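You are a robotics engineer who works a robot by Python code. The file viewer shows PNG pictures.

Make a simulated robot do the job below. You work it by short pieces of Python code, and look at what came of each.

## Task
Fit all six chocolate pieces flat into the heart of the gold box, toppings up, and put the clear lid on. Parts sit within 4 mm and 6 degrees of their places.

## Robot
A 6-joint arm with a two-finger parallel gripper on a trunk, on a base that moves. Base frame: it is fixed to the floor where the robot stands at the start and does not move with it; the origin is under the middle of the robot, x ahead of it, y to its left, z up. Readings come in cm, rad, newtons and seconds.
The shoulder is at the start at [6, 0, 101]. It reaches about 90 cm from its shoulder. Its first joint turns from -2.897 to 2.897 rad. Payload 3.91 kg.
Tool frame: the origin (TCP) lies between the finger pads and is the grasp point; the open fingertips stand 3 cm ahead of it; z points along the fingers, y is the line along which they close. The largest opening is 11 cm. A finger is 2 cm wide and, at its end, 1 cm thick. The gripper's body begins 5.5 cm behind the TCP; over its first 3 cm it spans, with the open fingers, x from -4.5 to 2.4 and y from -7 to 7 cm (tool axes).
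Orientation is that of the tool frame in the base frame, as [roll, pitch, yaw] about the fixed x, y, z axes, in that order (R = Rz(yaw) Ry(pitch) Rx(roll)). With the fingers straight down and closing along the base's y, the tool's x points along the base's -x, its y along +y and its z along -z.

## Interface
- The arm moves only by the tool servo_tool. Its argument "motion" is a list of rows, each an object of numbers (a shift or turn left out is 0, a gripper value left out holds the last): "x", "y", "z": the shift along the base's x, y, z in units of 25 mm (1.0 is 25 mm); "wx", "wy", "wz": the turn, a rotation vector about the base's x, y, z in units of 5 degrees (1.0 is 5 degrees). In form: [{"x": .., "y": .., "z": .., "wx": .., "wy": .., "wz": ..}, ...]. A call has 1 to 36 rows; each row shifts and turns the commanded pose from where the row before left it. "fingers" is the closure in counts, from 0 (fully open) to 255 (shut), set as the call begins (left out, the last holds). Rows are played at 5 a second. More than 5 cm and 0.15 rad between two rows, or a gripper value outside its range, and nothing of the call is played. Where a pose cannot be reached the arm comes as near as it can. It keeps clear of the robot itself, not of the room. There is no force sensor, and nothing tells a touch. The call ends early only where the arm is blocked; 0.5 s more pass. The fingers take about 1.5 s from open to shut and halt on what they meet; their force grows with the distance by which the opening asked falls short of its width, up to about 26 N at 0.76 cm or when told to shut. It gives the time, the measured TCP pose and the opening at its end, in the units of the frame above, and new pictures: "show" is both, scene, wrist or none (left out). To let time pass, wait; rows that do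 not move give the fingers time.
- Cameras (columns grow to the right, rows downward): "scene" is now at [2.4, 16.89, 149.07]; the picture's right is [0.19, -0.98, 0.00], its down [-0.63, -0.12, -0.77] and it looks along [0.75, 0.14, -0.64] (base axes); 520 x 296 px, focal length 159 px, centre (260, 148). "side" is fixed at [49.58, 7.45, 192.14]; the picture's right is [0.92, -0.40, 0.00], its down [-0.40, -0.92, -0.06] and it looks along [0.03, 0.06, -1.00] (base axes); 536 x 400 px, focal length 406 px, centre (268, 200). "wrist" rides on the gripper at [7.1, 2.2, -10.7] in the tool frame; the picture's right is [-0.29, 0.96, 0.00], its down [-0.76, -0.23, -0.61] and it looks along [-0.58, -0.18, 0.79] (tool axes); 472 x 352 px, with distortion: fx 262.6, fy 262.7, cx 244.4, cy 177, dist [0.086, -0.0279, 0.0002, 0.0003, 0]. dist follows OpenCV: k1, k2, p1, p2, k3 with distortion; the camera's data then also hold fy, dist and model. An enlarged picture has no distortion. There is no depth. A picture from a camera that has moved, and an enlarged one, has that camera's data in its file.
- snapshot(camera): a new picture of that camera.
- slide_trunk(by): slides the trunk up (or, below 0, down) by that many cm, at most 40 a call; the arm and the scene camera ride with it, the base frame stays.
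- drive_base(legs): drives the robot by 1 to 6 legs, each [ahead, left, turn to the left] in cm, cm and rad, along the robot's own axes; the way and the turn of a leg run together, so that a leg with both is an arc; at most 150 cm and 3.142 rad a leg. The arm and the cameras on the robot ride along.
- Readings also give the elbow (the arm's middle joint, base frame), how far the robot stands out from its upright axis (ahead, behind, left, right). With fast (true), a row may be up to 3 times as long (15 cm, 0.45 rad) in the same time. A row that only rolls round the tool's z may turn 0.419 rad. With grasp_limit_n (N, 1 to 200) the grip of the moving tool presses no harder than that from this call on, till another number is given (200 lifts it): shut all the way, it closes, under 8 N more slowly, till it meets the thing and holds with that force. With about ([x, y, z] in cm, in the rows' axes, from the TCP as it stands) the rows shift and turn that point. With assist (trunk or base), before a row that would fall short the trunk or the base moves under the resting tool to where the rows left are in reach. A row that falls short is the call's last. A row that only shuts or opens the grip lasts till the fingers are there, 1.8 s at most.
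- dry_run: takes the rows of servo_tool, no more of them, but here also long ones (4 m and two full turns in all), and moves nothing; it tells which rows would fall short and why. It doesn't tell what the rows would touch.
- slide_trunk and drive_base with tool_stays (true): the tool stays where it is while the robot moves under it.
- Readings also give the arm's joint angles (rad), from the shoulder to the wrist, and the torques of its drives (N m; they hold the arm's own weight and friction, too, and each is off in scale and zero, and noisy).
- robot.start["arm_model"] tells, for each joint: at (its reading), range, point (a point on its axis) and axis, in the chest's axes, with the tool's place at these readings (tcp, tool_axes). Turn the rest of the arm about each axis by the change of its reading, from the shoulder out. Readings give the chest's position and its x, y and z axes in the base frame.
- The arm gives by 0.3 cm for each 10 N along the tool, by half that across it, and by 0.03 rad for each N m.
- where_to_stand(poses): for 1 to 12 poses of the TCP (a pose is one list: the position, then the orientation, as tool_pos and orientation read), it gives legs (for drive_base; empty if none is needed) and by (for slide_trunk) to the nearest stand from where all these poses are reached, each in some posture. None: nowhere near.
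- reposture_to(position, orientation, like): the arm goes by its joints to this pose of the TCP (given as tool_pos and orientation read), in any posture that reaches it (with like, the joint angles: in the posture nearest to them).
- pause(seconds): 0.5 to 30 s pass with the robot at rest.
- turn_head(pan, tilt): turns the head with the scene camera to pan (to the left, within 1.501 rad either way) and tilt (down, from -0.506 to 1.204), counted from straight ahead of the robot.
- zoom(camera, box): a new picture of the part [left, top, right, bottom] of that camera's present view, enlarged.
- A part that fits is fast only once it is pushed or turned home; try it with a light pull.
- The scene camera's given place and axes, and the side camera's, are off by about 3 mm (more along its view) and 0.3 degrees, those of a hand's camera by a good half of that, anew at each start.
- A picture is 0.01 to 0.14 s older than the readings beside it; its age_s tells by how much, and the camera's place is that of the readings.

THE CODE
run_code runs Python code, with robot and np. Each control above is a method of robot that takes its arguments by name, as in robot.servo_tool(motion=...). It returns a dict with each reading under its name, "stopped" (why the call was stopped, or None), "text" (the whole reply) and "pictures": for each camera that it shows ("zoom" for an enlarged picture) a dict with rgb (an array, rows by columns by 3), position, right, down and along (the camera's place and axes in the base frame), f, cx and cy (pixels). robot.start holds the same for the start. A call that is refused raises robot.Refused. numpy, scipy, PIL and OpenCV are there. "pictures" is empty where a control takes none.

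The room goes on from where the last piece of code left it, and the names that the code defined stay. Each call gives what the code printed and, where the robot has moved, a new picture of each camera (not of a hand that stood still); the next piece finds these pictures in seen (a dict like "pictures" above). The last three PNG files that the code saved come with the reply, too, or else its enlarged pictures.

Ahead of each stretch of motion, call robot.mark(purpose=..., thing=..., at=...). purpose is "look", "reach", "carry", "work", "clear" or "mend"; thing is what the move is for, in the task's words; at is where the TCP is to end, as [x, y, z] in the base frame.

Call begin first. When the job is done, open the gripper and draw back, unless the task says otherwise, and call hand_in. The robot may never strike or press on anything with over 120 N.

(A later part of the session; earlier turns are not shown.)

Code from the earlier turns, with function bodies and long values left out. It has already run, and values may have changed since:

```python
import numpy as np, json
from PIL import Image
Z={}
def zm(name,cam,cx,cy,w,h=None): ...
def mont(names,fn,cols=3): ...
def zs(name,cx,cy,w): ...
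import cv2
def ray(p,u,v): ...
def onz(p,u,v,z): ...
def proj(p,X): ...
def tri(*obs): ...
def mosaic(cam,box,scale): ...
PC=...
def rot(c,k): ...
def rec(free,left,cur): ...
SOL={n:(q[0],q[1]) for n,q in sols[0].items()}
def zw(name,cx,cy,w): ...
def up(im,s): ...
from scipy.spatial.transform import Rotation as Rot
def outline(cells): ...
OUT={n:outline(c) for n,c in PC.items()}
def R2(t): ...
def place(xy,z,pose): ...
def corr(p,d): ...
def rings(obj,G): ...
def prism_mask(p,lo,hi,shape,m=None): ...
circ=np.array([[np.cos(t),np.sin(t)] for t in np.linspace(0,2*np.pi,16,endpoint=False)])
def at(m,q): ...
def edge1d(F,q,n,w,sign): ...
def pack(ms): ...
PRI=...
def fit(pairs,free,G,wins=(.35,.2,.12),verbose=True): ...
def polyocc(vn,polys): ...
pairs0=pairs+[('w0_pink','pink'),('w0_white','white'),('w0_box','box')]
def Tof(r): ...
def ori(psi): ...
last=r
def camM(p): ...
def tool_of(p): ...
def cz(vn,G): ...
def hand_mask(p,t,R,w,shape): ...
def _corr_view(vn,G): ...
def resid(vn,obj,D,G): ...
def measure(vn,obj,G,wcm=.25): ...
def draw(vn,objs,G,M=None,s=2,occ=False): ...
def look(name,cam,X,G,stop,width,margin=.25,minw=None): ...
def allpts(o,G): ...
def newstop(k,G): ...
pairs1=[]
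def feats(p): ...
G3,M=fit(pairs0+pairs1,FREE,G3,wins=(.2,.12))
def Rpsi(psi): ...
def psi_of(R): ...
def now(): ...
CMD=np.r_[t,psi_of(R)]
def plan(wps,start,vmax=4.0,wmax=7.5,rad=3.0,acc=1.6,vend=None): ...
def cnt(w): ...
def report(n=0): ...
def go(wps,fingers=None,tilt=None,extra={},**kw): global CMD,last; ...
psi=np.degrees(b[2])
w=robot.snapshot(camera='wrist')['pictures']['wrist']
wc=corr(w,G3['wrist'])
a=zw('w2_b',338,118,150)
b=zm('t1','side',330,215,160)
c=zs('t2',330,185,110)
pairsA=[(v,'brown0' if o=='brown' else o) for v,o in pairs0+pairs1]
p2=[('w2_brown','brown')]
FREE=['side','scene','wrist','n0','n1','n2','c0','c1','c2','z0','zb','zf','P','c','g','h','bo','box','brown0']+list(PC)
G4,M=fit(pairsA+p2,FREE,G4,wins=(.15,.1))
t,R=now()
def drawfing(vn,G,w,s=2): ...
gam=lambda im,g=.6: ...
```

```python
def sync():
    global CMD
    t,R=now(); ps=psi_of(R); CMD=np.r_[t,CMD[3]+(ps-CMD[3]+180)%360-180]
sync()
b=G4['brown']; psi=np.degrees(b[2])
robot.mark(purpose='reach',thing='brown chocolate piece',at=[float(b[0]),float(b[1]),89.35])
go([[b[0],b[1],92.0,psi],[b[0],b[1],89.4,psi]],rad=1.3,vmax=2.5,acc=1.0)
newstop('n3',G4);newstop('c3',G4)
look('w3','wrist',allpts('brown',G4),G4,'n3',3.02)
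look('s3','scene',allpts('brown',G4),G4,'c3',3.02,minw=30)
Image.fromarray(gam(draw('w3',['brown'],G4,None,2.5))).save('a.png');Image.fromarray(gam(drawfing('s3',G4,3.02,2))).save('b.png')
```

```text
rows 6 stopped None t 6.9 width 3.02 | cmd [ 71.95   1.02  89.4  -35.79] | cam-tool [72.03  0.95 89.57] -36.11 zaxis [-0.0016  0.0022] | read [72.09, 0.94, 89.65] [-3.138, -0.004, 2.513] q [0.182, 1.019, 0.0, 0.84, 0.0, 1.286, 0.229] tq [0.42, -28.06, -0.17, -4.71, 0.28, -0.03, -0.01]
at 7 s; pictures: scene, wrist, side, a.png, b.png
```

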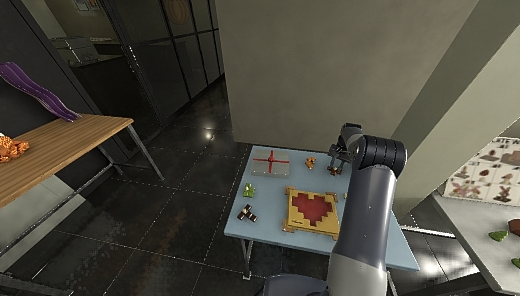

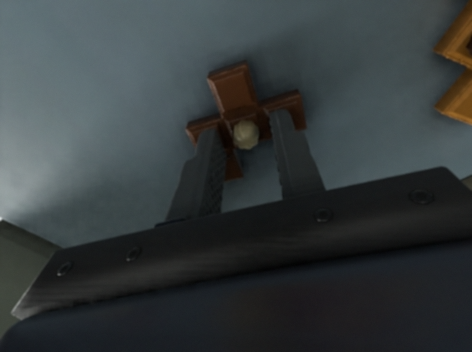

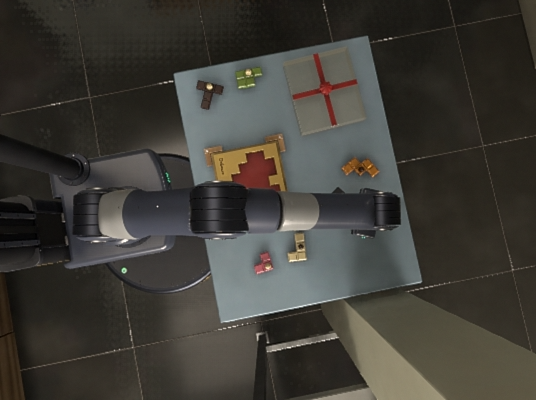

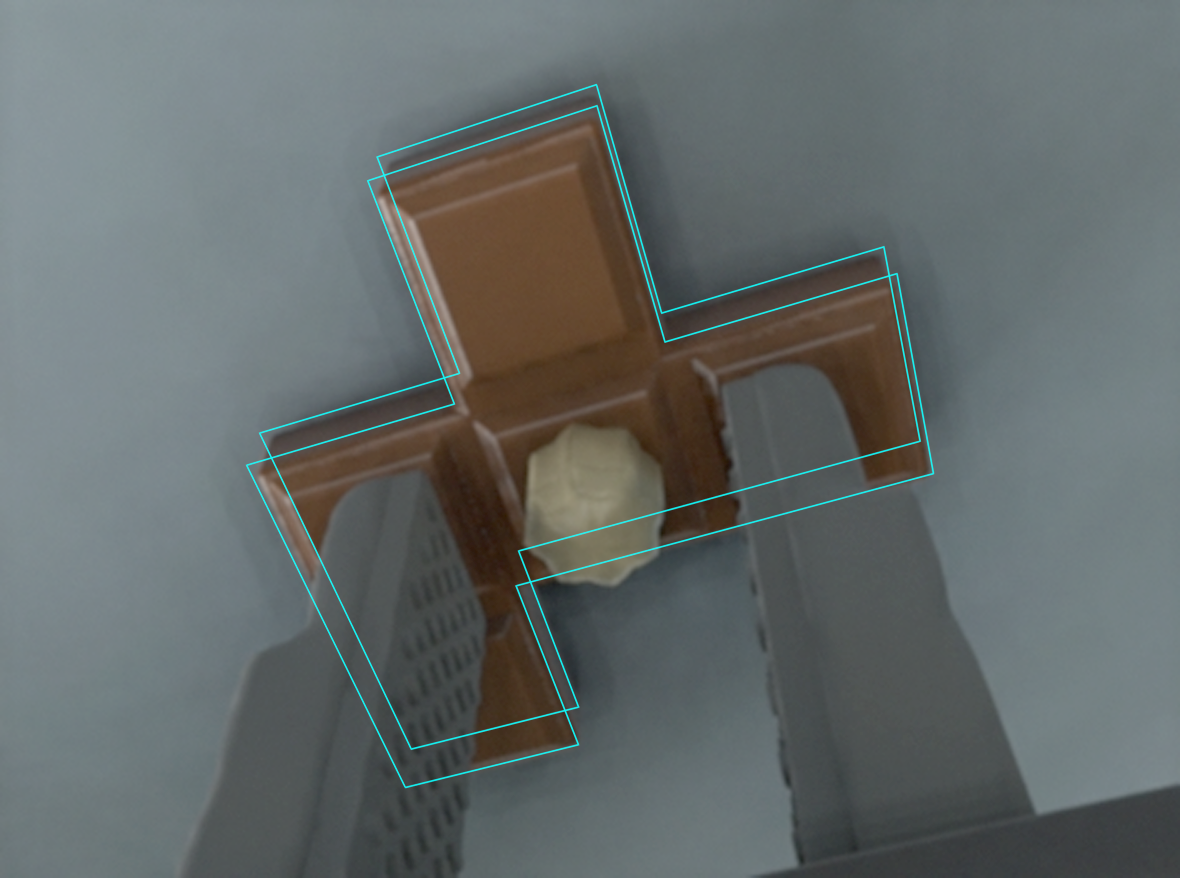

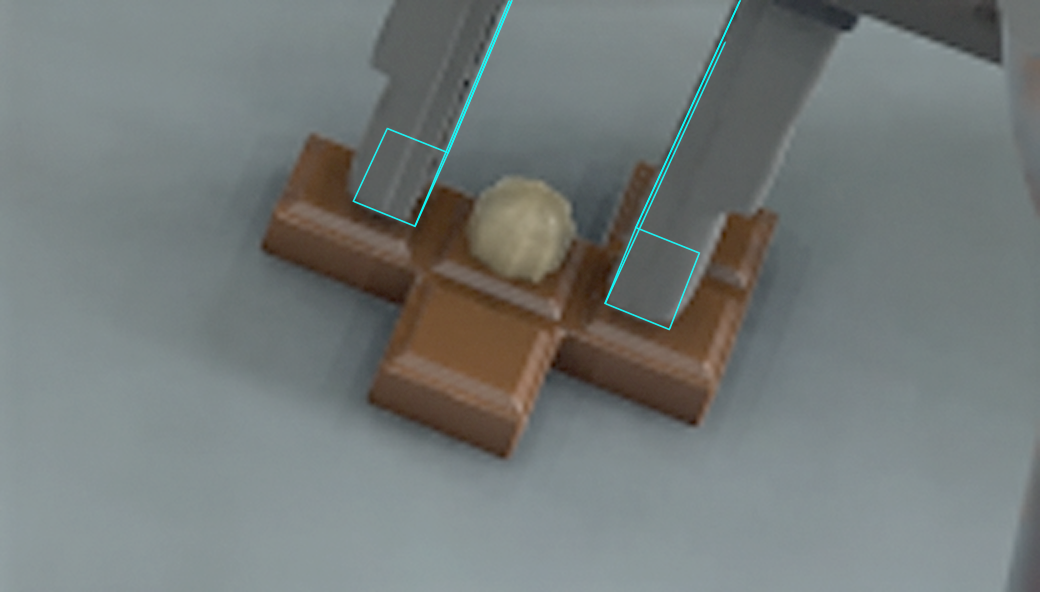

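```python
def rings(obj,G):
    P=G['P'][0]
    if obj=='box':
        V,D=OUT['heart']; h=(V-[2.5,0])*P-D*G['c'][0]
        a,b=G['bo']; o=np.array([[-a,-b],[a,-b],[a,b],[-a,b]])
        return dict(ht=place(h,G['zb'][0],G['box']),hf=place(h,G['zf'][0],G['box']),ot=place(o,G['zb'][0],G['box']))
    V,D=OUT[obj]
    return dict(b=pplace(V*P+D*G['g'][0],0,obj,G),t=pplace(V*P+D*G['gt'][0],G['h'][0],obj,G))
def pplace(xy,z,obj,G):
    """piece points; pose G[obj] (x,y,yaw) and G[obj+'_z'] (lift over the table, tilt x, tilt y)"""
    e=G.get(obj+'_z',np.zeros(3)); X=place(xy,z,[0,0,G[obj][2]])
    X=X@Rot.from_rotvec([e[1],e[2],0]).as_matrix().T
    return X+[G[obj][0],G[obj][1],G['z0'][0]+e[0]]
G4['gt']=np.array([.07])
def hand_mask(p,t,R,w,shape):
    m=np.zeros(shape[:2],np.uint8)
    def bx(x0,x1,y0,y1,z0,z1,y1b=None):
        y1b=y1 if y1b is None else y1b
        lo=np.array([[x0,y0,z1],[x1,y0,z1],[x1,y1,z1],[x0,y1,z1]])@R.T+t; hi=np.array([[x0,y0,z0],[x1,y0,z0],[x1,y1b,z0],[x0,y1b,z0]])@R.T+t
        prism_mask(p,lo,hi,shape,m)
    for s in(1,-1):
        bx(-1.1,1.1,s*(w/2-.1),s*(w/2+1.15),.4,3.05,s*(w/2+1.3)); bx(-1.1,1.1,s*(w/2-.1),s*(w/2+1.7),-5.5,.7,s*(w/2+2.1))
    bx(-2.6,2.45,-7.5,5,-7,-5.45)
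    if p['cam']!='wrist': bx(-4.5,2.5,-7.5,7.5,-14,-5.4); bx(4,10,-1,5.5,-14,-9)
    return m
for vn in('w3','s3','w2_brown'):
    Z[vn]['occ']=hand_mask(corr(Z[vn],G4[Z[vn]['cam']]),*Z[vn]['tool'],3.02,Z[vn]['rgb'].shape)
look('w3_o','wrist',allpts('orange',G4),G4,'n3',3.02)
p3=[('w3','brown'),('s3','brown'),('w3_o','orange')]
for o in ['orange','box','green']:
    look('s3_'+o,'scene',allpts(o,G4),G4,'c3',3.02,minw=44); p3.append(('s3_'+o,o))
G5,M=fit(p3,['n3','c3'],G4,wins=(.3,.2))
FREE=FREE+['gt','n3','c3']
G5,M=fit(pairsA+p2+p3,FREE,G5,wins=(.15,.1))
for a,b in[((412,218),(505,393)),((578,163),(392,352))]:
    print(tri((cz('w3',G5),a[0]/2.5,a[1]/2.5),(cz('s3',G5),b[0]/2,b[1]/2)))
Image.fromarray(gam(draw('w3',['brown'],G5,M,2.5,True))).save('a.png');Image.fromarray(gam(draw('s3',['brown'],G5,M,2))).save('b.png')
```

```text
w3 brown 31 mad 0.018 | s3 brown 36 mad 0.019 | w3_o orange 20 mad 0.015 | s3_orange orange 38 mad 0.013 | s3_box box 289 mad 0.007 | s3_green green 35 mad 0.013 | 
n3 [-4.040e-02  1.168e-01  5.070e-02 -0.000e+00  1.000e-04  7.000e-04]
c3 [-0.0198 -0.0021  0.051  -0.0003  0.0004 -0.0002]
dark dark 54 mad 0.024 | green green 46 mad 0.007 | orange orange 60 mad 0.012 | brown brown0 46 mad 0.010 | white white 50 mad 0.020 | pink pink 40 mad 0.012 | s_dark dark 33 mad 0.039 | s_green green 33 mad 0.022 | s_orange orange 37 mad 0.015 | s_brown brown0 42 mad 0.011 | s_white white 35 mad 0.011 | s_pink pink 25 mad 0.007 | mbox box 156 mad 0.006 | msbox box 301 mad 0.010 | w0_pink pink 37 mad 0.004 | w0_white white 30 mad 0.012 | w0_box box 119 mad 0.015 | w1_pink pink 29 mad 0.010 | w1_white white 46 mad 0.017 | w1_brown brown0 44 mad 0.007 | w1_box box 174 mad 0.011 | s1_dark dark 54 mad 0.027 | s1_green green 36 mad 0.005 | s1_orange orange 38 mad 0.011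 | s1_brown brown0 35 mad 0.021 | s1_white white 35 mad 0.009 | s1_pink pink 34 mad 0.011 | s1_box box 291 mad 0.007 | w2_brown brown 32 mad 0.005 | s2_brown brown 30 mad 0.008 | s2_orange orange 39 mad 0.012 | s2_box box 290 mad 0.006 | s2_green green 36 mad 0.009 | s2_dark dark 55 mad 0.028 | w2_white white 3 mad 0.006 | w3 brown 32 mad 0.008 | s3 brown 37 mad 0.013 | w3_o orange 20 mad 0.005 | s3_orange orange 39 mad 0.011 | s3_box box 289 mad 0.007 | s3_green green 36 mad 0.008 | 
side [-0.0173 -0.1496 -0.166  -0.0006  0.0007  0.001 ]
scene [-0.1681  0.1023 -0.3438 -0.0034 -0.0028  0.0036]
wrist [-0.1078 -0.0201 -0.0124  0.0027  0.0008  0.0006]
n0 [ 0.003   0.0036  0.0131  0.0001  0.     -0.    ]
n1 [ 0.0178 -0.0496 -0.0691  0.0001  0.0002  0.0001]
n2 [-0.0091 -0.014   0.0197  0.     -0.     -0.0002]
c0 [ 0.0266  0.0689 -0.0398  0.0004 -0.0004 -0.    ]
c1 [-0.0189 -0.0306 -0.0248 -0.0001  0.0001  0.0003]
c2 [-0.006  -0.0188  0.0217 -0.0002  0.     -0.0001]
z0 [84.88]
zb [86.091]
zf [85.254]
P [2.397]
c [0.038]
g [0.057]
h [0.805]
bo [8.387 9.591]
box [ 50.094  19.312 -12.243]
brown0 [ 66.508  -2.07  -33.515]
dark [ 50.24   47.808 -36.979]
green [ 61.294  47.146 -12.101]
orange [78.065 11.397 16.683]
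brown [ 71.945   0.982 -35.654]
white [ 55.361  -0.786 -16.826]
pink [45.567 -1.94  -6.259]
gt [0.042]
n3 [-0.0129  0.0536  0.0345  0.      0.      0.0001]
c3 [-0.0135 -0.0123  0.0369 -0.0002  0.0001 -0.    ]
(array([68.84553286,  2.29272468, 86.02809014]), [np.float64(0.05998462343533082), np.float64(0.05998462343533345)])
(array([69.86347168,  3.6617345 , 85.88353767]), [np.float64(0.10017281852996629), np.float64(0.10017281852997799)])
at 7 s; pictures: a.png, b.png
```

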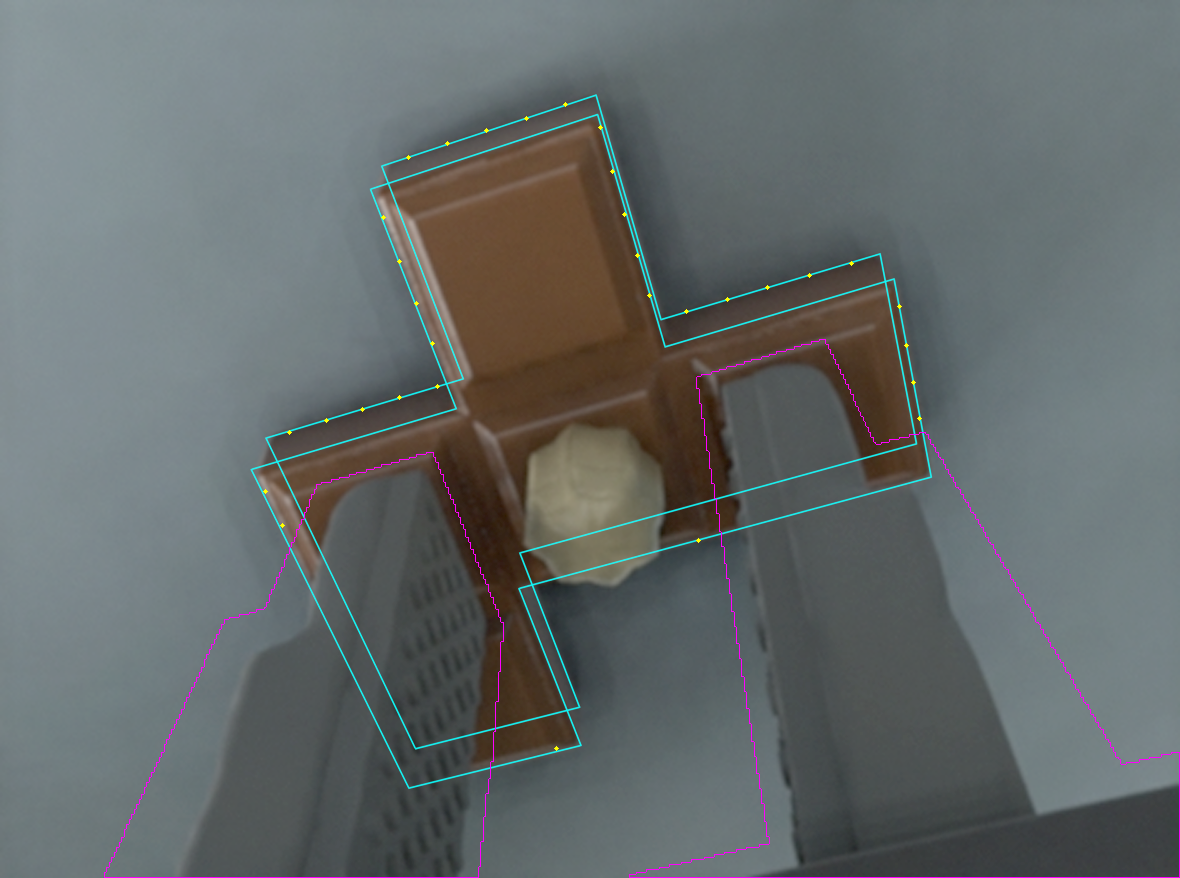

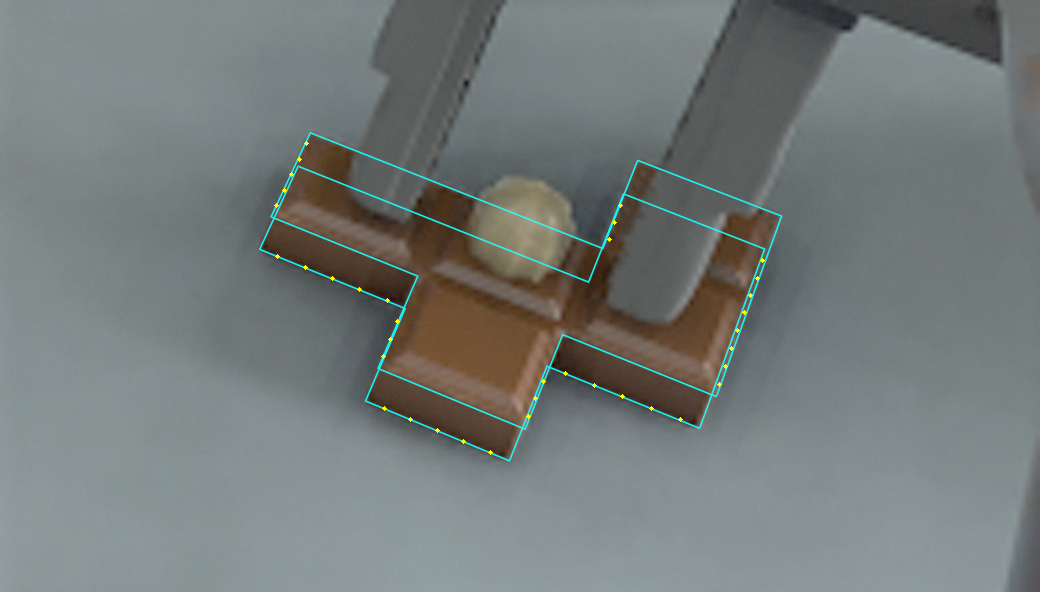

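```python
sync()
b=G5['brown']
go([[b[0],b[1],89.22,CMD[3]]])
last=robot.servo_tool(motion=[dict(x=0)],fingers=255,grasp_limit_n=14); report()
newstop('n4',G5);newstop('c4',G5)
look('w4','wrist',allpts('brown',G5),G5,'n4',last['width'])
look('s4','scene',allpts('brown',G5),G5,'c4',last['width'],minw=30)
Image.fromarray(gam(draw('w4',['brown'],G5,None,2.5))).save('a.png');Image.fromarray(gam(drawfing('s4',G5,last['width'],2))).save('b.png')
```

```text
rows 1 stopped None t 7.5 width 3.02 | cmd [ 71.95   0.98  89.22 -36.11] | cam-tool [71.83  1.   89.41] -36.07 zaxis [-0.0019  0.0005] | read [71.92, 1.14, 89.2] [-3.138, -0.004, 2.513] q [0.18, 1.019, 0.0, 0.85, 0.0, 1.274, 0.229] tq [0.33, -28.16, -0.27, -4.64, 0.1, 0.07, 0.01]
rows 0 stopped None t 9.1 width 1.28 | cmd [ 71.95   0.98  89.22 -36.11] | cam-tool [71.87  0.99 89.43] -36.07 zaxis [-0.0005  0.0003] | read [71.96, 1.14, 89.21] [-3.14, -0.002, 2.513] q [0.18, 1.019, 0.0, 0.85, 0.0, 1.272, 0.229] tq [0.63, -27.92, -0.06, -4.57, 0.19, 0.04, -0.01]
at 9 s; pictures: scene, wrist, side, a.png, b.png
```

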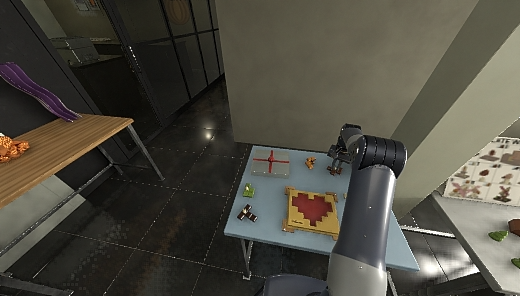

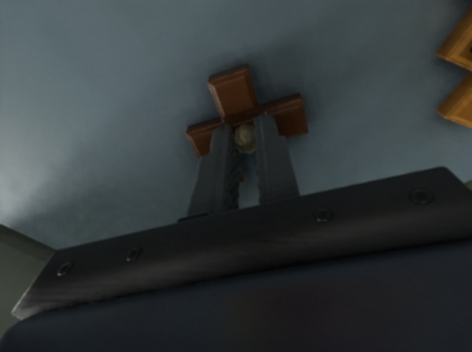

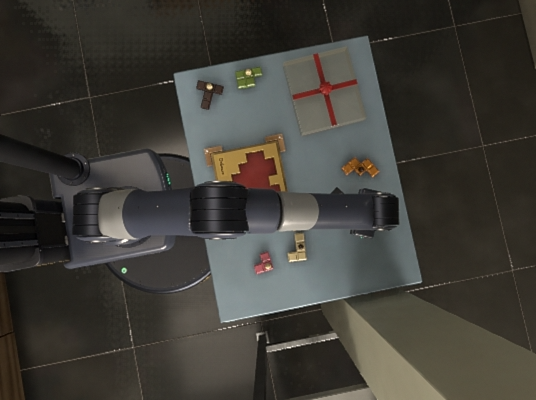

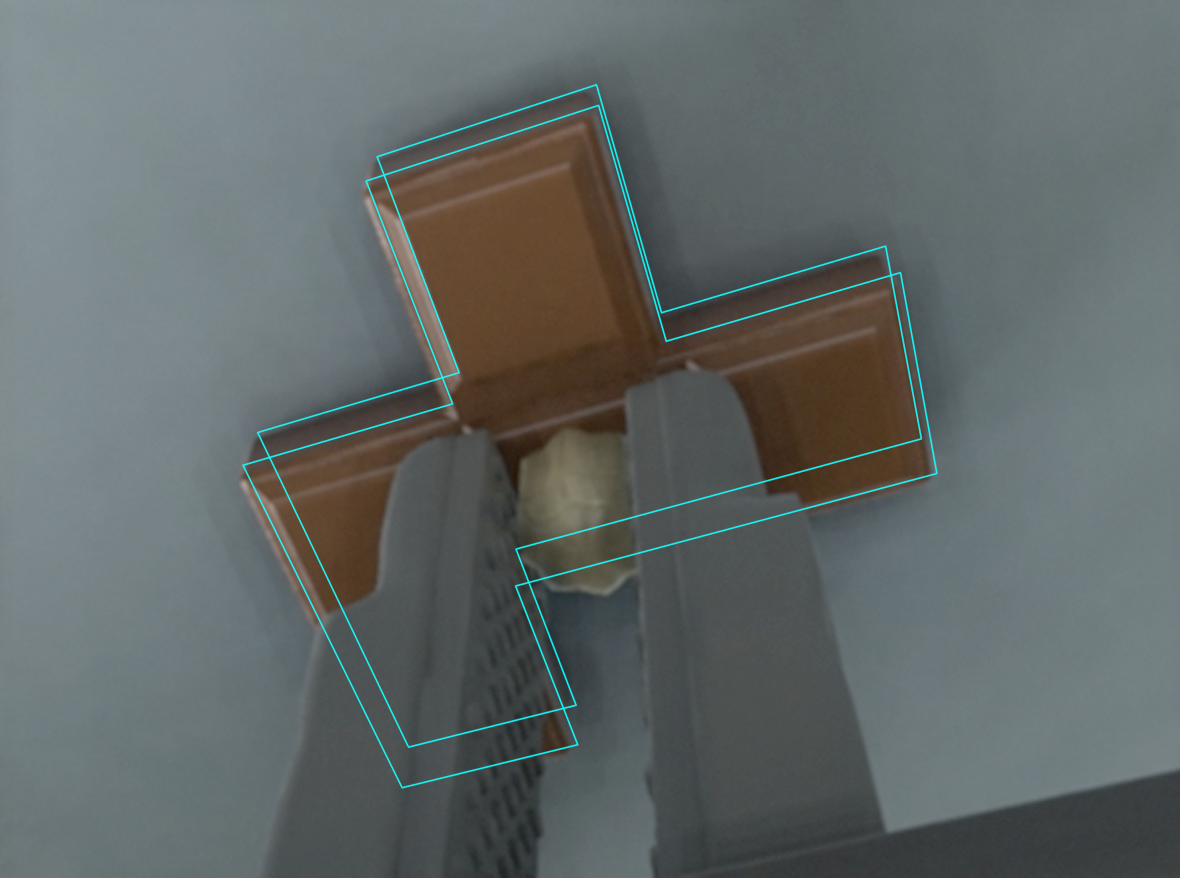

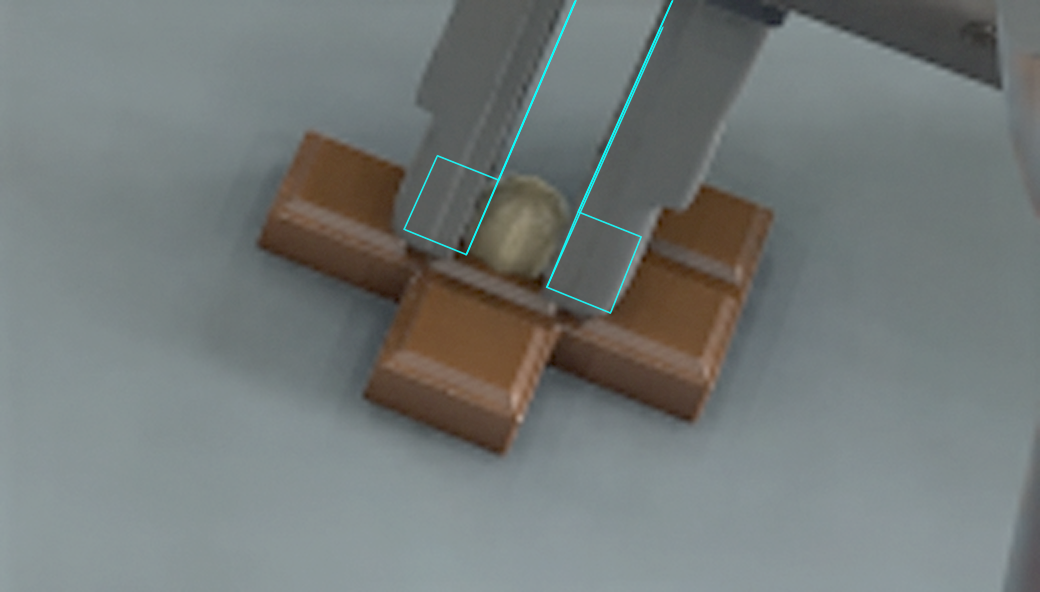

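```python
OUT['brown1']=OUT['brown']; G5['brown1']=G5['brown'].copy()
pairsB=pairsA+[(v,'brown1' if o=='brown' else o) for v,o in p2+p3]
look('w4_o','wrist',allpts('orange',G5),G5,'n4',last['width'])
p4=[('w4','brown'),('s4','brown'),('w4_o','orange')]
for o in ['orange','box']:
    look('s4_'+o,'scene',allpts(o,G5),G5,'c4',last['width'],minw=44); p4.append(('s4_'+o,o))
G6,M=fit(p4,['n4','c4','brown'],G5,wins=(.3,.2,.1))
def true_tool(vn,G):
    """tool pose that goes with the fitted camera of this view"""
    t,R=Z[vn]['tool']; d=G[Z[vn]['stop']]
    return t+d[:3],Rot.from_rotvec(d[3:]).as_matrix()@R
def piece_T(o,G):
    e=G.get(o+'_z',np.zeros(3))
    return np.array([G[o][0],G[o][1],G['z0'][0]+e[0]]),Rot.from_rotvec([e[1],e[2],0]).as_matrix()@Rot.from_euler('z',G[o][2]).as_matrix()
def inhand(vn,o,G):
    t,R=true_tool(vn,G); p,Q=piece_T(o,G); return R.T@(p-t),R.T@Q
def target(o,G,bias=(0,0)):
    k,(i,j)=SOL[o]; xy=place(np.array([i-2.5,j])*G['P'][0]+bias,0,G['box'])[0]
    return np.array([xy[0],xy[1],G['box'][2]+k*np.pi/2])
def tool_for(o,G,H,zbot,near,bias=(0,0)):
    tg=target(o,G,bias); Q=Rot.from_euler('z',tg[2]).as_matrix(); R=Q@H[1].T
    ps=psi_of(R); t=np.array([tg[0],tg[1],zbot])-R@H[0]
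    return np.r_[t,near+(ps-near+180)%360-180]
H=inhand('w4','brown',G6); print('in hand',H[0].round(3),true_tool('w4',G6)[0].round(2))
goal=tool_for('brown',G6,H,G6['zb'][0]+.6,-12); print(goal)
Image.fromarray(gam(draw('w4',['brown'],G6,M,2.5))).save('a.png')
t,R=true_tool('w4',G6); CMD=np.r_[t,psi_of(R)]
robot.mark(purpose='carry',thing='brown chocolate piece',at=[float(goal[0]),float(goal[1]),float(goal[2]-1.4)])
go([[CMD[0],CMD[1],94.5,CMD[3]],[goal[0],goal[1],94.5,goal[3]],goal],rad=3,vmax=3.5,acc=1.2)
```

```text
w4 brown 34 mad 0.007 | s4 brown 36 mad 0.010 | w4_o orange 21 mad 0.007 | s4_orange orange 39 mad 0.013 | s4_box box 290 mad 0.007 | 
n4 [ 6.370e-02  9.250e-02 -1.069e-01 -1.000e-04  1.000e-04  1.000e-04]
c4 [-0.0141 -0.0131  0.0006  0.      0.0002  0.0003]
brown [ 71.986   1.011 -35.514]
in hand [-0.089 -0.023  4.443] [71.93  1.08 89.32]
[ 49.3519055   21.95133131  91.13477202 -12.78928033]
rows 13 stopped None t 12.7 width 1.27 | cmd [ 49.35  21.95  91.13 -12.79] | cam-tool [49.41 22.01 90.84] -12.69 zaxis [0.0003 0.0015] | read [49.53, 22.09, 90.87] [-3.141, 0.0, 2.918] q [-0.14, 0.372, 0.0, 1.927, -0.002, 0.843, 0.143] tq [0.74, -12.98, -0.07, -3.56, 0.1, 0.15, -0.04]
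at 13 s; pictures: scene, wrist, side, a.png
```

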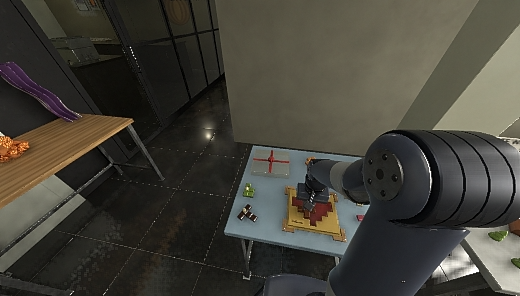

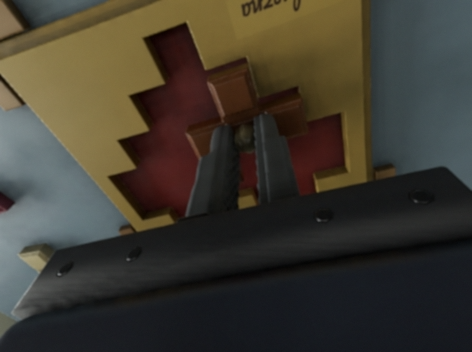

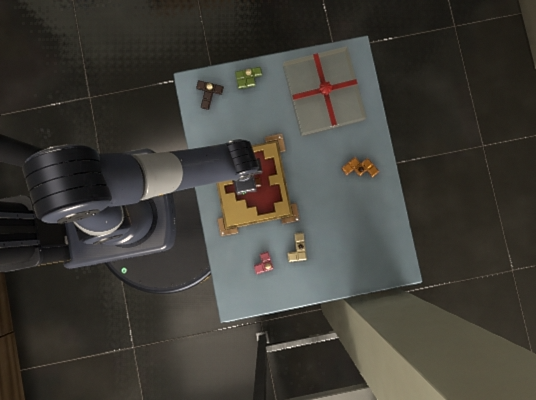

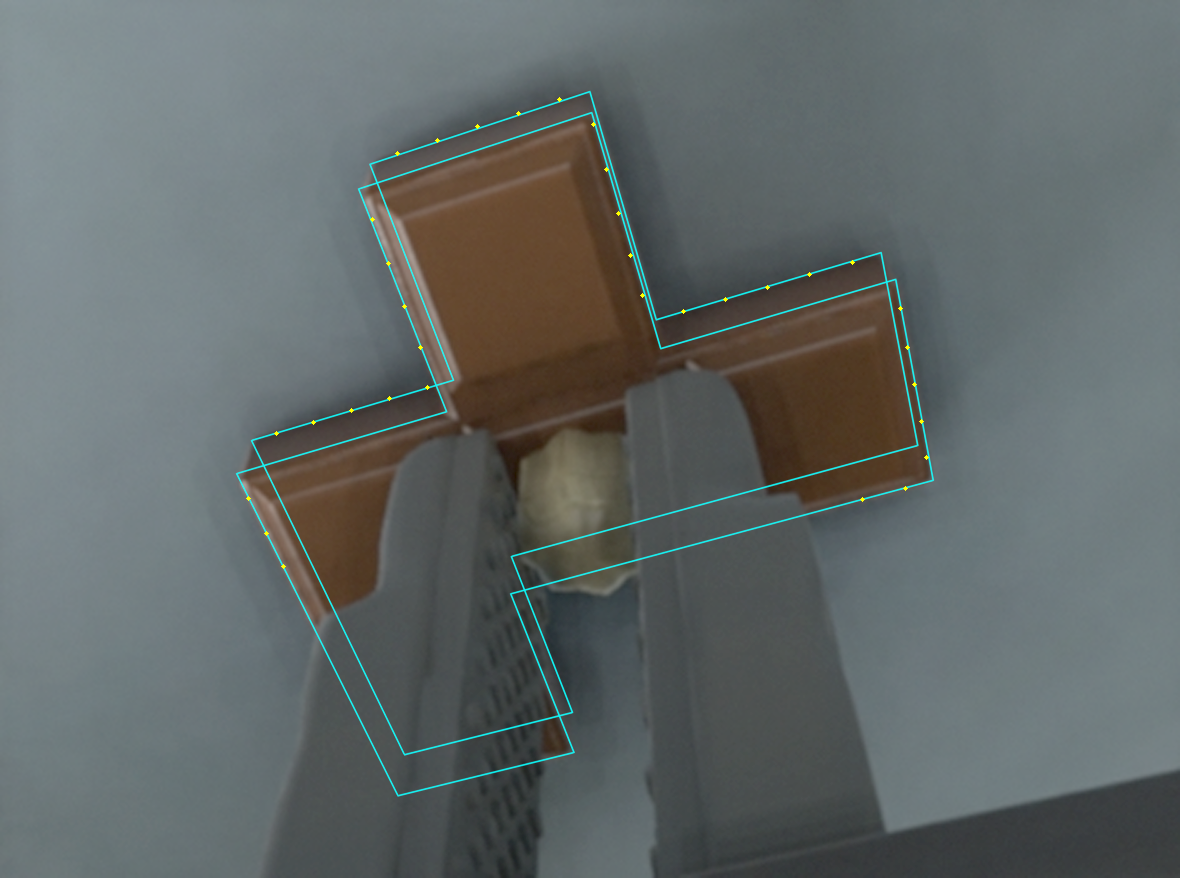

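```python
def set_piece(o,G,vn,H):
    t,R=true_tool(vn,G); p=t+R@H[0]; Q=R@H[1]
    yaw=np.arctan2(Q[1,0]-Q[0,1],Q[0,0]+Q[1,1]); rv=Rot.from_matrix(Q@Rot.from_euler('z',-yaw).as_matrix()).as_rotvec()
    G[o]=np.array([p[0],p[1],yaw]); G[o+'_z']=np.array([p[2]-G['z0'][0],rv[0],rv[1]])
def piece_mask(p,o,G,shape,m,grow=.1):
    V,D=OUT[o]; v=V*G['P'][0]-D*grow
    prism_mask(p,pplace(v,0,o,G),pplace(v,.95,o,G),shape,m)
    prism_mask(p,pplace(circ*.9,1,o,G),pplace(circ*.85,2.4,o,G),shape,m)
def tiles(tag,stop,G,width,boxes):
    names=[]
    for i,bx in enumerate(boxes):
        p=robot.zoom(camera='wrist',box=bx)['pictures']['zoom']; p['cam']='wrist';p['stop']=stop
        p['tool']=tool_of(p); p['occ0']=hand_mask(corr(p,G['wrist']),*p['tool'],width,p['rgb'].shape); p['occ']=p['occ0'].copy()
        Z['%s_%d'%(tag,i)]=p; names.append('%s_%d'%(tag,i))
    return names
TB=[[x,y,x+177,y+132] for y in(0,110) for x in(0,148,295)]
PB=[165,35,335,162]
def remask(names,objs,G):
    for vn in names:
        m=Z[vn].setdefault('occ0',Z[vn]['occ'].copy()).copy()
        for o in objs: piece_mask(cz(vn,G),o,G,m.shape,m)
        Z[vn]['occ']=m
def sheet(names,objs,G,M,s=1.2,cols=3,g=.7):
    ims=[gam(draw(n,objs,G,M,s),g) for n in names]
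    return np.vstack([np.hstack(ims[i:i+cols]) for i in range(0,len(ims),cols)])
def err(o,G):
    tg=target(o,G); d=R2(-G['box'][2])@(G[o][:2]-tg[:2]); e=G.get(o+'_z',np.zeros(3))
    return 'off in box axes %s cm, yaw %.2f deg, bottom over rim %.2f, over floor %.2f, tilt %s deg'%(d.round(3),(np.degrees(G[o][2]-tg[2])+180)%360-180,G['z0'][0]+e[0]-G['zb'][0],G['z0'][0]+e[0]-G['zf'][0],np.degrees(e[1:]).round(2))
OUT['brown2']=OUT['brown']; G6['brown2']=G6['brown'].copy()
pairsC=pairsB+[(v,'brown2' if o=='brown' else o) for v,o in p4]
newstop('n5',G6); PRI['n5']=np.array([.1,.1,.1,.002,.002,.002])
N=tiles('w5','n5',G6,last['width'],TB)
set_piece('brown',G6,N[0],H); remask(N,['brown'],G6)
p5=[(n,'box') for n in N]
G7,M=fit(p5,['n5'],G6,wins=(.3,.15,.08))
set_piece('brown',G7,N[0],H); print(err('brown',G7), true_tool(N[0],G7)[0].round(2))
Image.fromarray(sheet(N,['box'],G7,M)).save('a.png')
look('w5p','wrist',allpts('brown',G7),G7,'n5',last['width'])
Image.fromarray(gam(draw('w5p',['brown','box'],G7,None,2.5))).save('b.png')
```

```text
w5_0 box 38 mad 0.010 | w5_1 box 34 mad 0.008 | w5_2 box 22 mad 0.007 | w5_3 box 80 mad 0.014 | w5_4 box 19 mad 0.021 | w5_5 box 26 mad 0.006 | 
n5 [ 0.0907  0.019   0.1094 -0.0015 -0.0004  0.0003]
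off in box axes [0.134 0.113] cm, yaw 0.12 deg, bottom over rim 0.42, over floor 1.25, tilt [ 0.   -0.08] deg [49.5  22.03 90.95]
at 13 s; pictures: a.png, b.png
```

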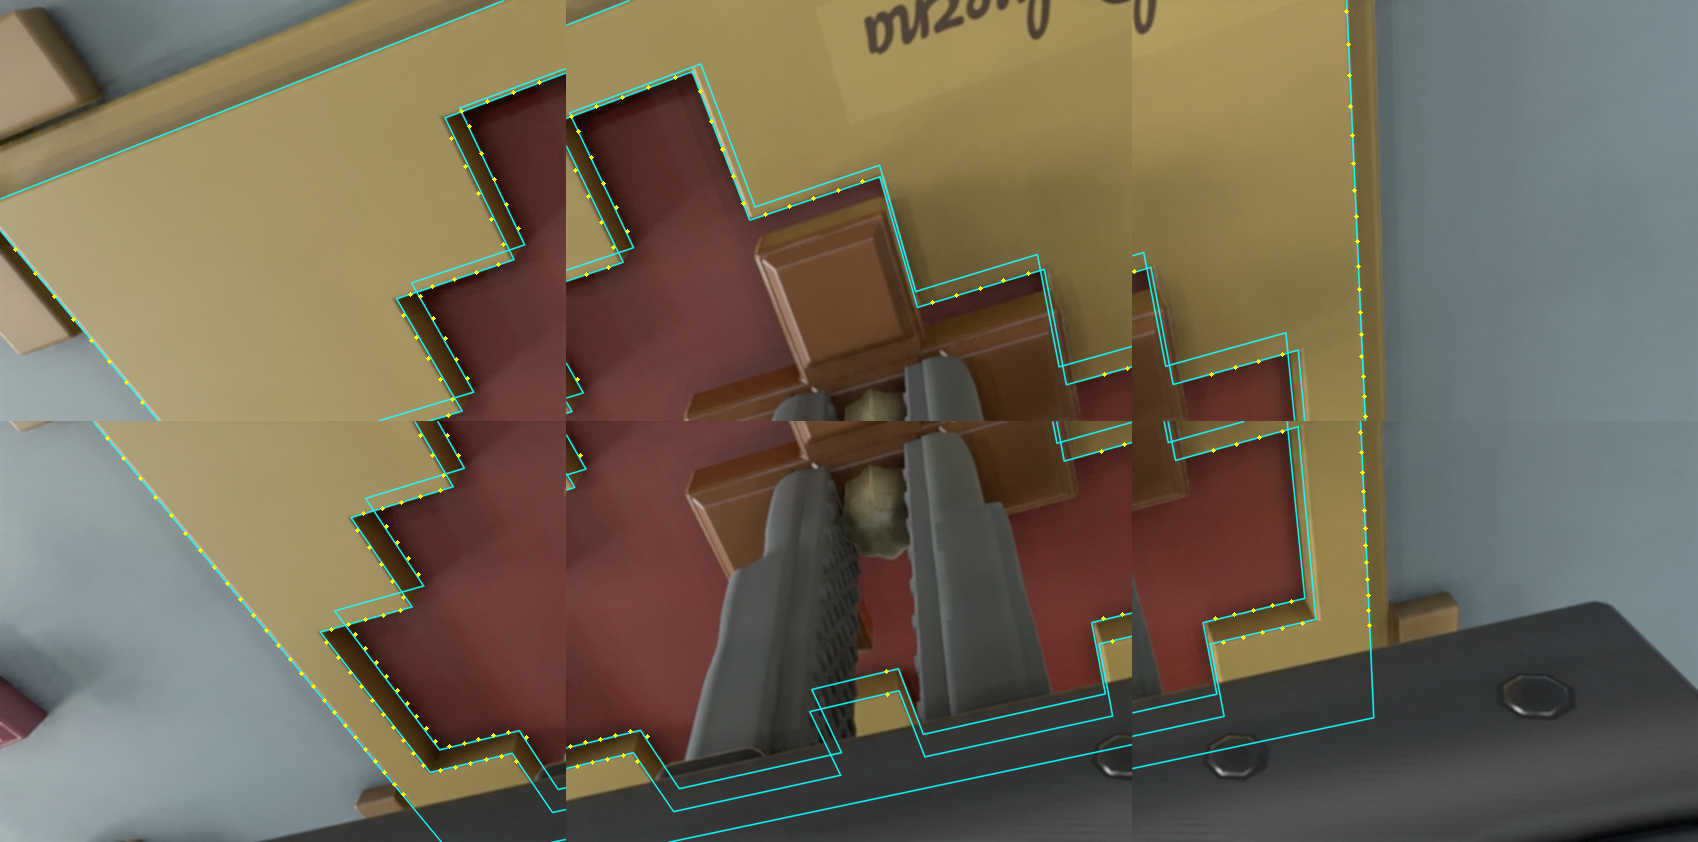

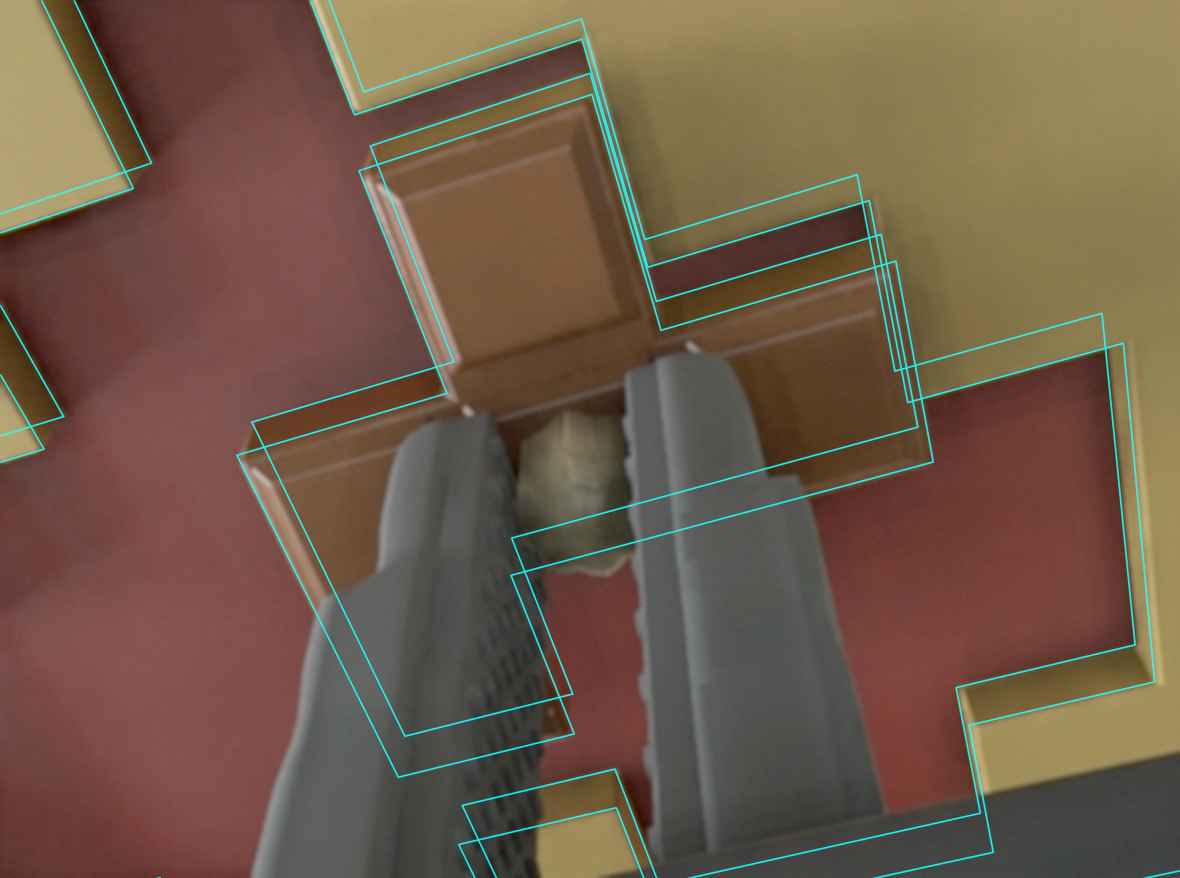

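```python
FREE=[f for f in FREE if f!='brown']+['brown1','brown2','n4','c4','n5']
G7,M=fit(pairsC+p5,FREE,G7,wins=(.1,),verbose=False)
for k in('wrist','z0','zb','zf','P','c','g','gt','h','bo','box','n4','n5'): print(k,G7[k].round(4))
H=inhand('w4','brown2',G7); set_piece('brown',G7,N[0],H); print(H[0].round(3),err('brown',G7))
def correct(o,G,vn,H,zbot,bias=(0,0),gain=1.0):
    """commanded pose that brings the held piece to its place at height zbot"""
    t,R=true_tool(vn,G); cur=np.r_[t,psi_of(R)]
    tg=target(o,G,bias); dpsi=(np.degrees(tg[2]-G[o][2])+180)%360-180
    p=t+R@H[0]; pn=t+Rot.from_euler('z',dpsi,degrees=True).as_matrix()@R@H[0]
    d=np.r_[tg[0]-pn[0],tg[1]-pn[1],zbot-pn[2],dpsi]; d[[0,1,3]]*=gain
    return CMD+d
def hover(o,G,H,tag,others=(),wins=(.25,.12,.08)):
    st='n_'+tag; newstop(st,G); PRI[st]=np.array([.1,.1,.1,.002,.002,.002])
    N=tiles('w'+tag,st,G,last['width'],TB)
    set_piece(o,G,N[0],H); remask(N,[o,*others],G)
    G,M=fit([(n,'box') for n in N],[st],G,wins=wins)
    set_piece(o,G,N[0],H); print(err(o,G),'| tool',true_tool(N[0],G)[0].round(2),'cmd',CMD.round(2))
    look('w'+tag+'p','wrist',allpts(o,G),G,st,last['width'],margin=.45)
    Image.fromarray(gam(draw('w'+tag+'p',[o,'box'],G,None,2.5))).save('b.png')
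    return G,N,M
BIAS=dict(brown=(-.02,.02),orange=(-.02,-.02),green=(.01,-.02),dark=(.01,0),white=(-.01,.02),pink=(.01,.01))
go([correct('brown',G7,N[0],H,G7['zb'][0]+.12,BIAS['brown'])])
G8,N,M=hover('brown',G7,H,'6')
```

```text
wrist [-1.137e-01 -2.860e-02 -5.070e-02  2.300e-03  1.000e-04 -3.000e-04]
z0 [84.923]
zb [86.1361]
zf [85.2708]
P [2.3964]
c [0.0402]
g [0.057]
gt [0.0454]
h [0.8125]
bo [8.3817 9.5808]
box [50.0336 19.2729 -0.2132]
n4 [ 0.0359  0.0659 -0.0997 -0.0001  0.0001  0.0001]
n5 [ 6.590e-02 -1.670e-02  1.042e-01 -1.400e-03 -4.000e-04  1.000e-04]
[-0.057 -0.035  4.408] off in box axes [0.136 0.114] cm, yaw 0.12 deg, bottom over rim 0.40, over floor 1.27, tilt [ 0.01 -0.08] deg
rows 1 stopped None t 13.2 width 1.27 | cmd [ 49.18  21.89  90.85 -12.91] | cam-tool [49.24 21.89 90.61] -12.78 zaxis [ 0.0008 -0.0002] | read [49.34, 21.94, 90.53] [-3.141, 0.0, 2.918] q [-0.136, 0.375, 0.0, 1.934, -0.002, 0.834, 0.141] tq [0.17, -12.87, -0.36, -3.54, 0.13, 0.08, 0.0]
w6_0 box 37 mad 0.022 | w6_1 box 25 mad 0.012 | w6_2 box 21 mad 0.006 | w6_3 box 80 mad 0.009 | w6_4 box 21 mad 0.008 | w6_5 box 27 mad 0.006 | 
n_6 [ 0.0571  0.0571  0.0627 -0.0005  0.0002  0.0011]
off in box axes [-0.027  0.019] cm, yaw 0.08 deg, bottom over rim 0.13, over floor 1.00, tilt [-0.04 -0.08] deg | tool [49.3  21.94 90.67] cmd [ 49.18  21.89  90.85 -12.91]
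at 13 s; pictures: scene, wrist, side, b.png
```

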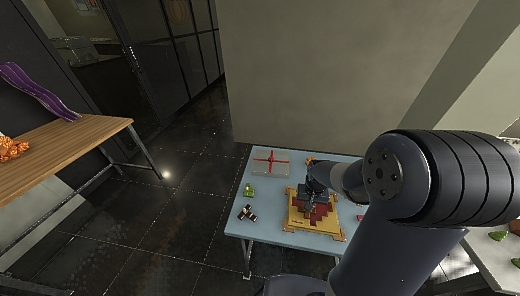

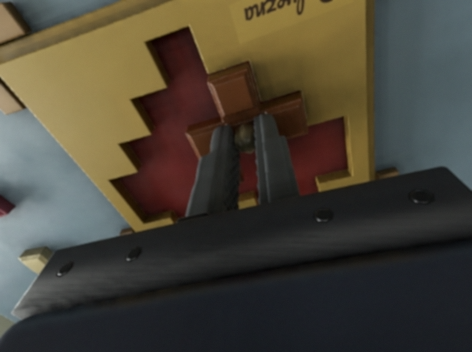

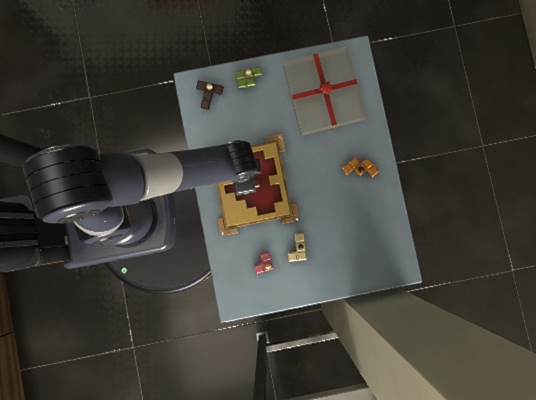

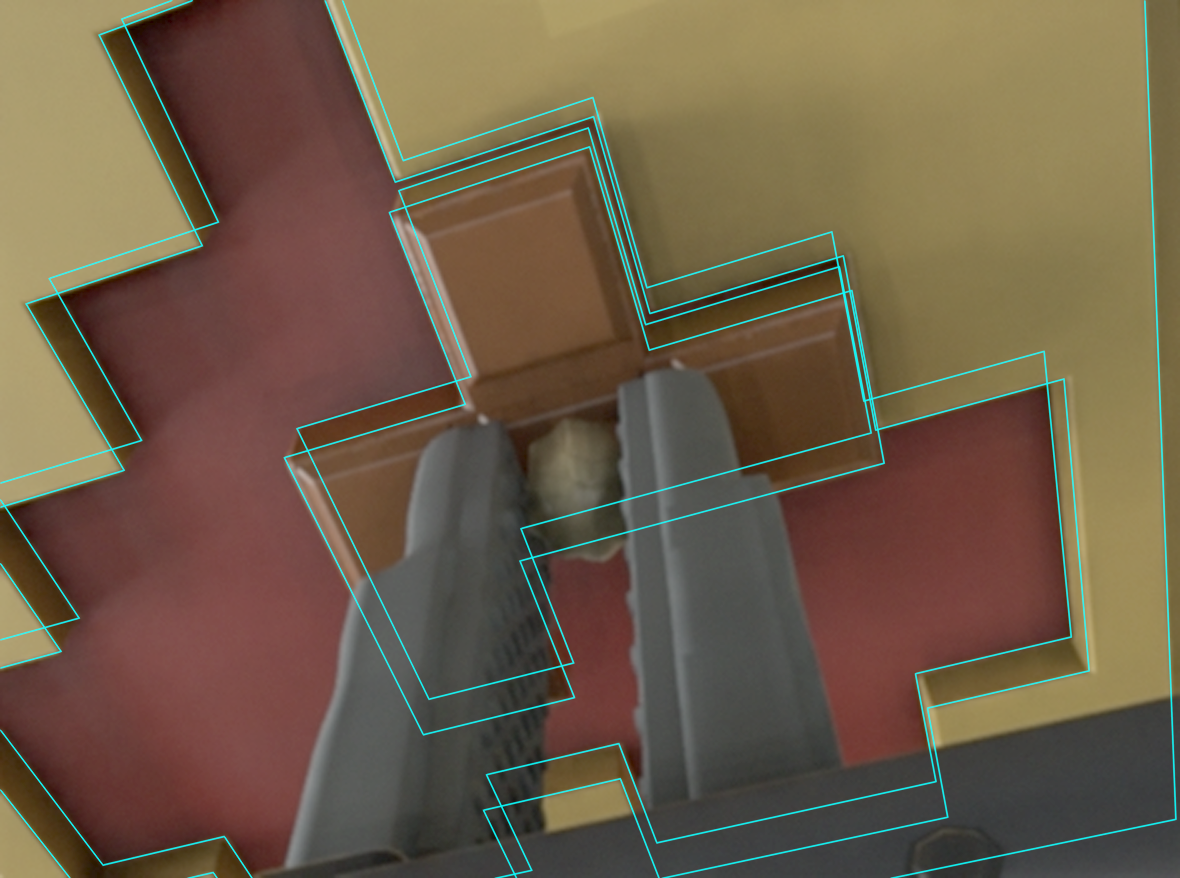

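```python
go([correct('brown',G8,N[0],H,G8['zf'][0]-.02,BIAS['brown'])],vmax=.5,acc=.4)
G9,N,M=hover('brown',G8,H,'7')
```

```text
rows 3 stopped None t 14.1 width 1.27 | cmd [ 49.19  21.89  89.84 -12.99] | cam-tool [49.24 22.03 89.84] -12.78 zaxis [ 0.     -0.0005] | read [49.28, 21.86, 89.75] [-3.141, 0.0, 2.918] q [-0.136, 0.394, 0.0, 1.944, -0.003, 0.803, 0.14] tq [0.44, -13.27, -0.22, -3.44, 0.13, 0.0, -0.05]
w7_0 box 33 mad 0.018 | w7_1 box 22 mad 0.015 | w7_2 box 20 mad 0.003 | w7_3 box 75 mad 0.021 | w7_4 box 11 mad 0.017 | w7_5 box 21 mad 0.002 | 
n_7 [ 0.0127 -0.1203 -0.0327 -0.0005 -0.001   0.0011]
off in box axes [-0.06  -0.021] cm, yaw 0.09 deg, bottom over rim -0.74, over floor 0.13, tilt [-0.06 -0.1 ] deg | tool [49.25 21.91 89.8 ] cmd [ 49.19  21.89  89.84 -12.99]
at 14 s; pictures: scene, wrist, side, b.png
```

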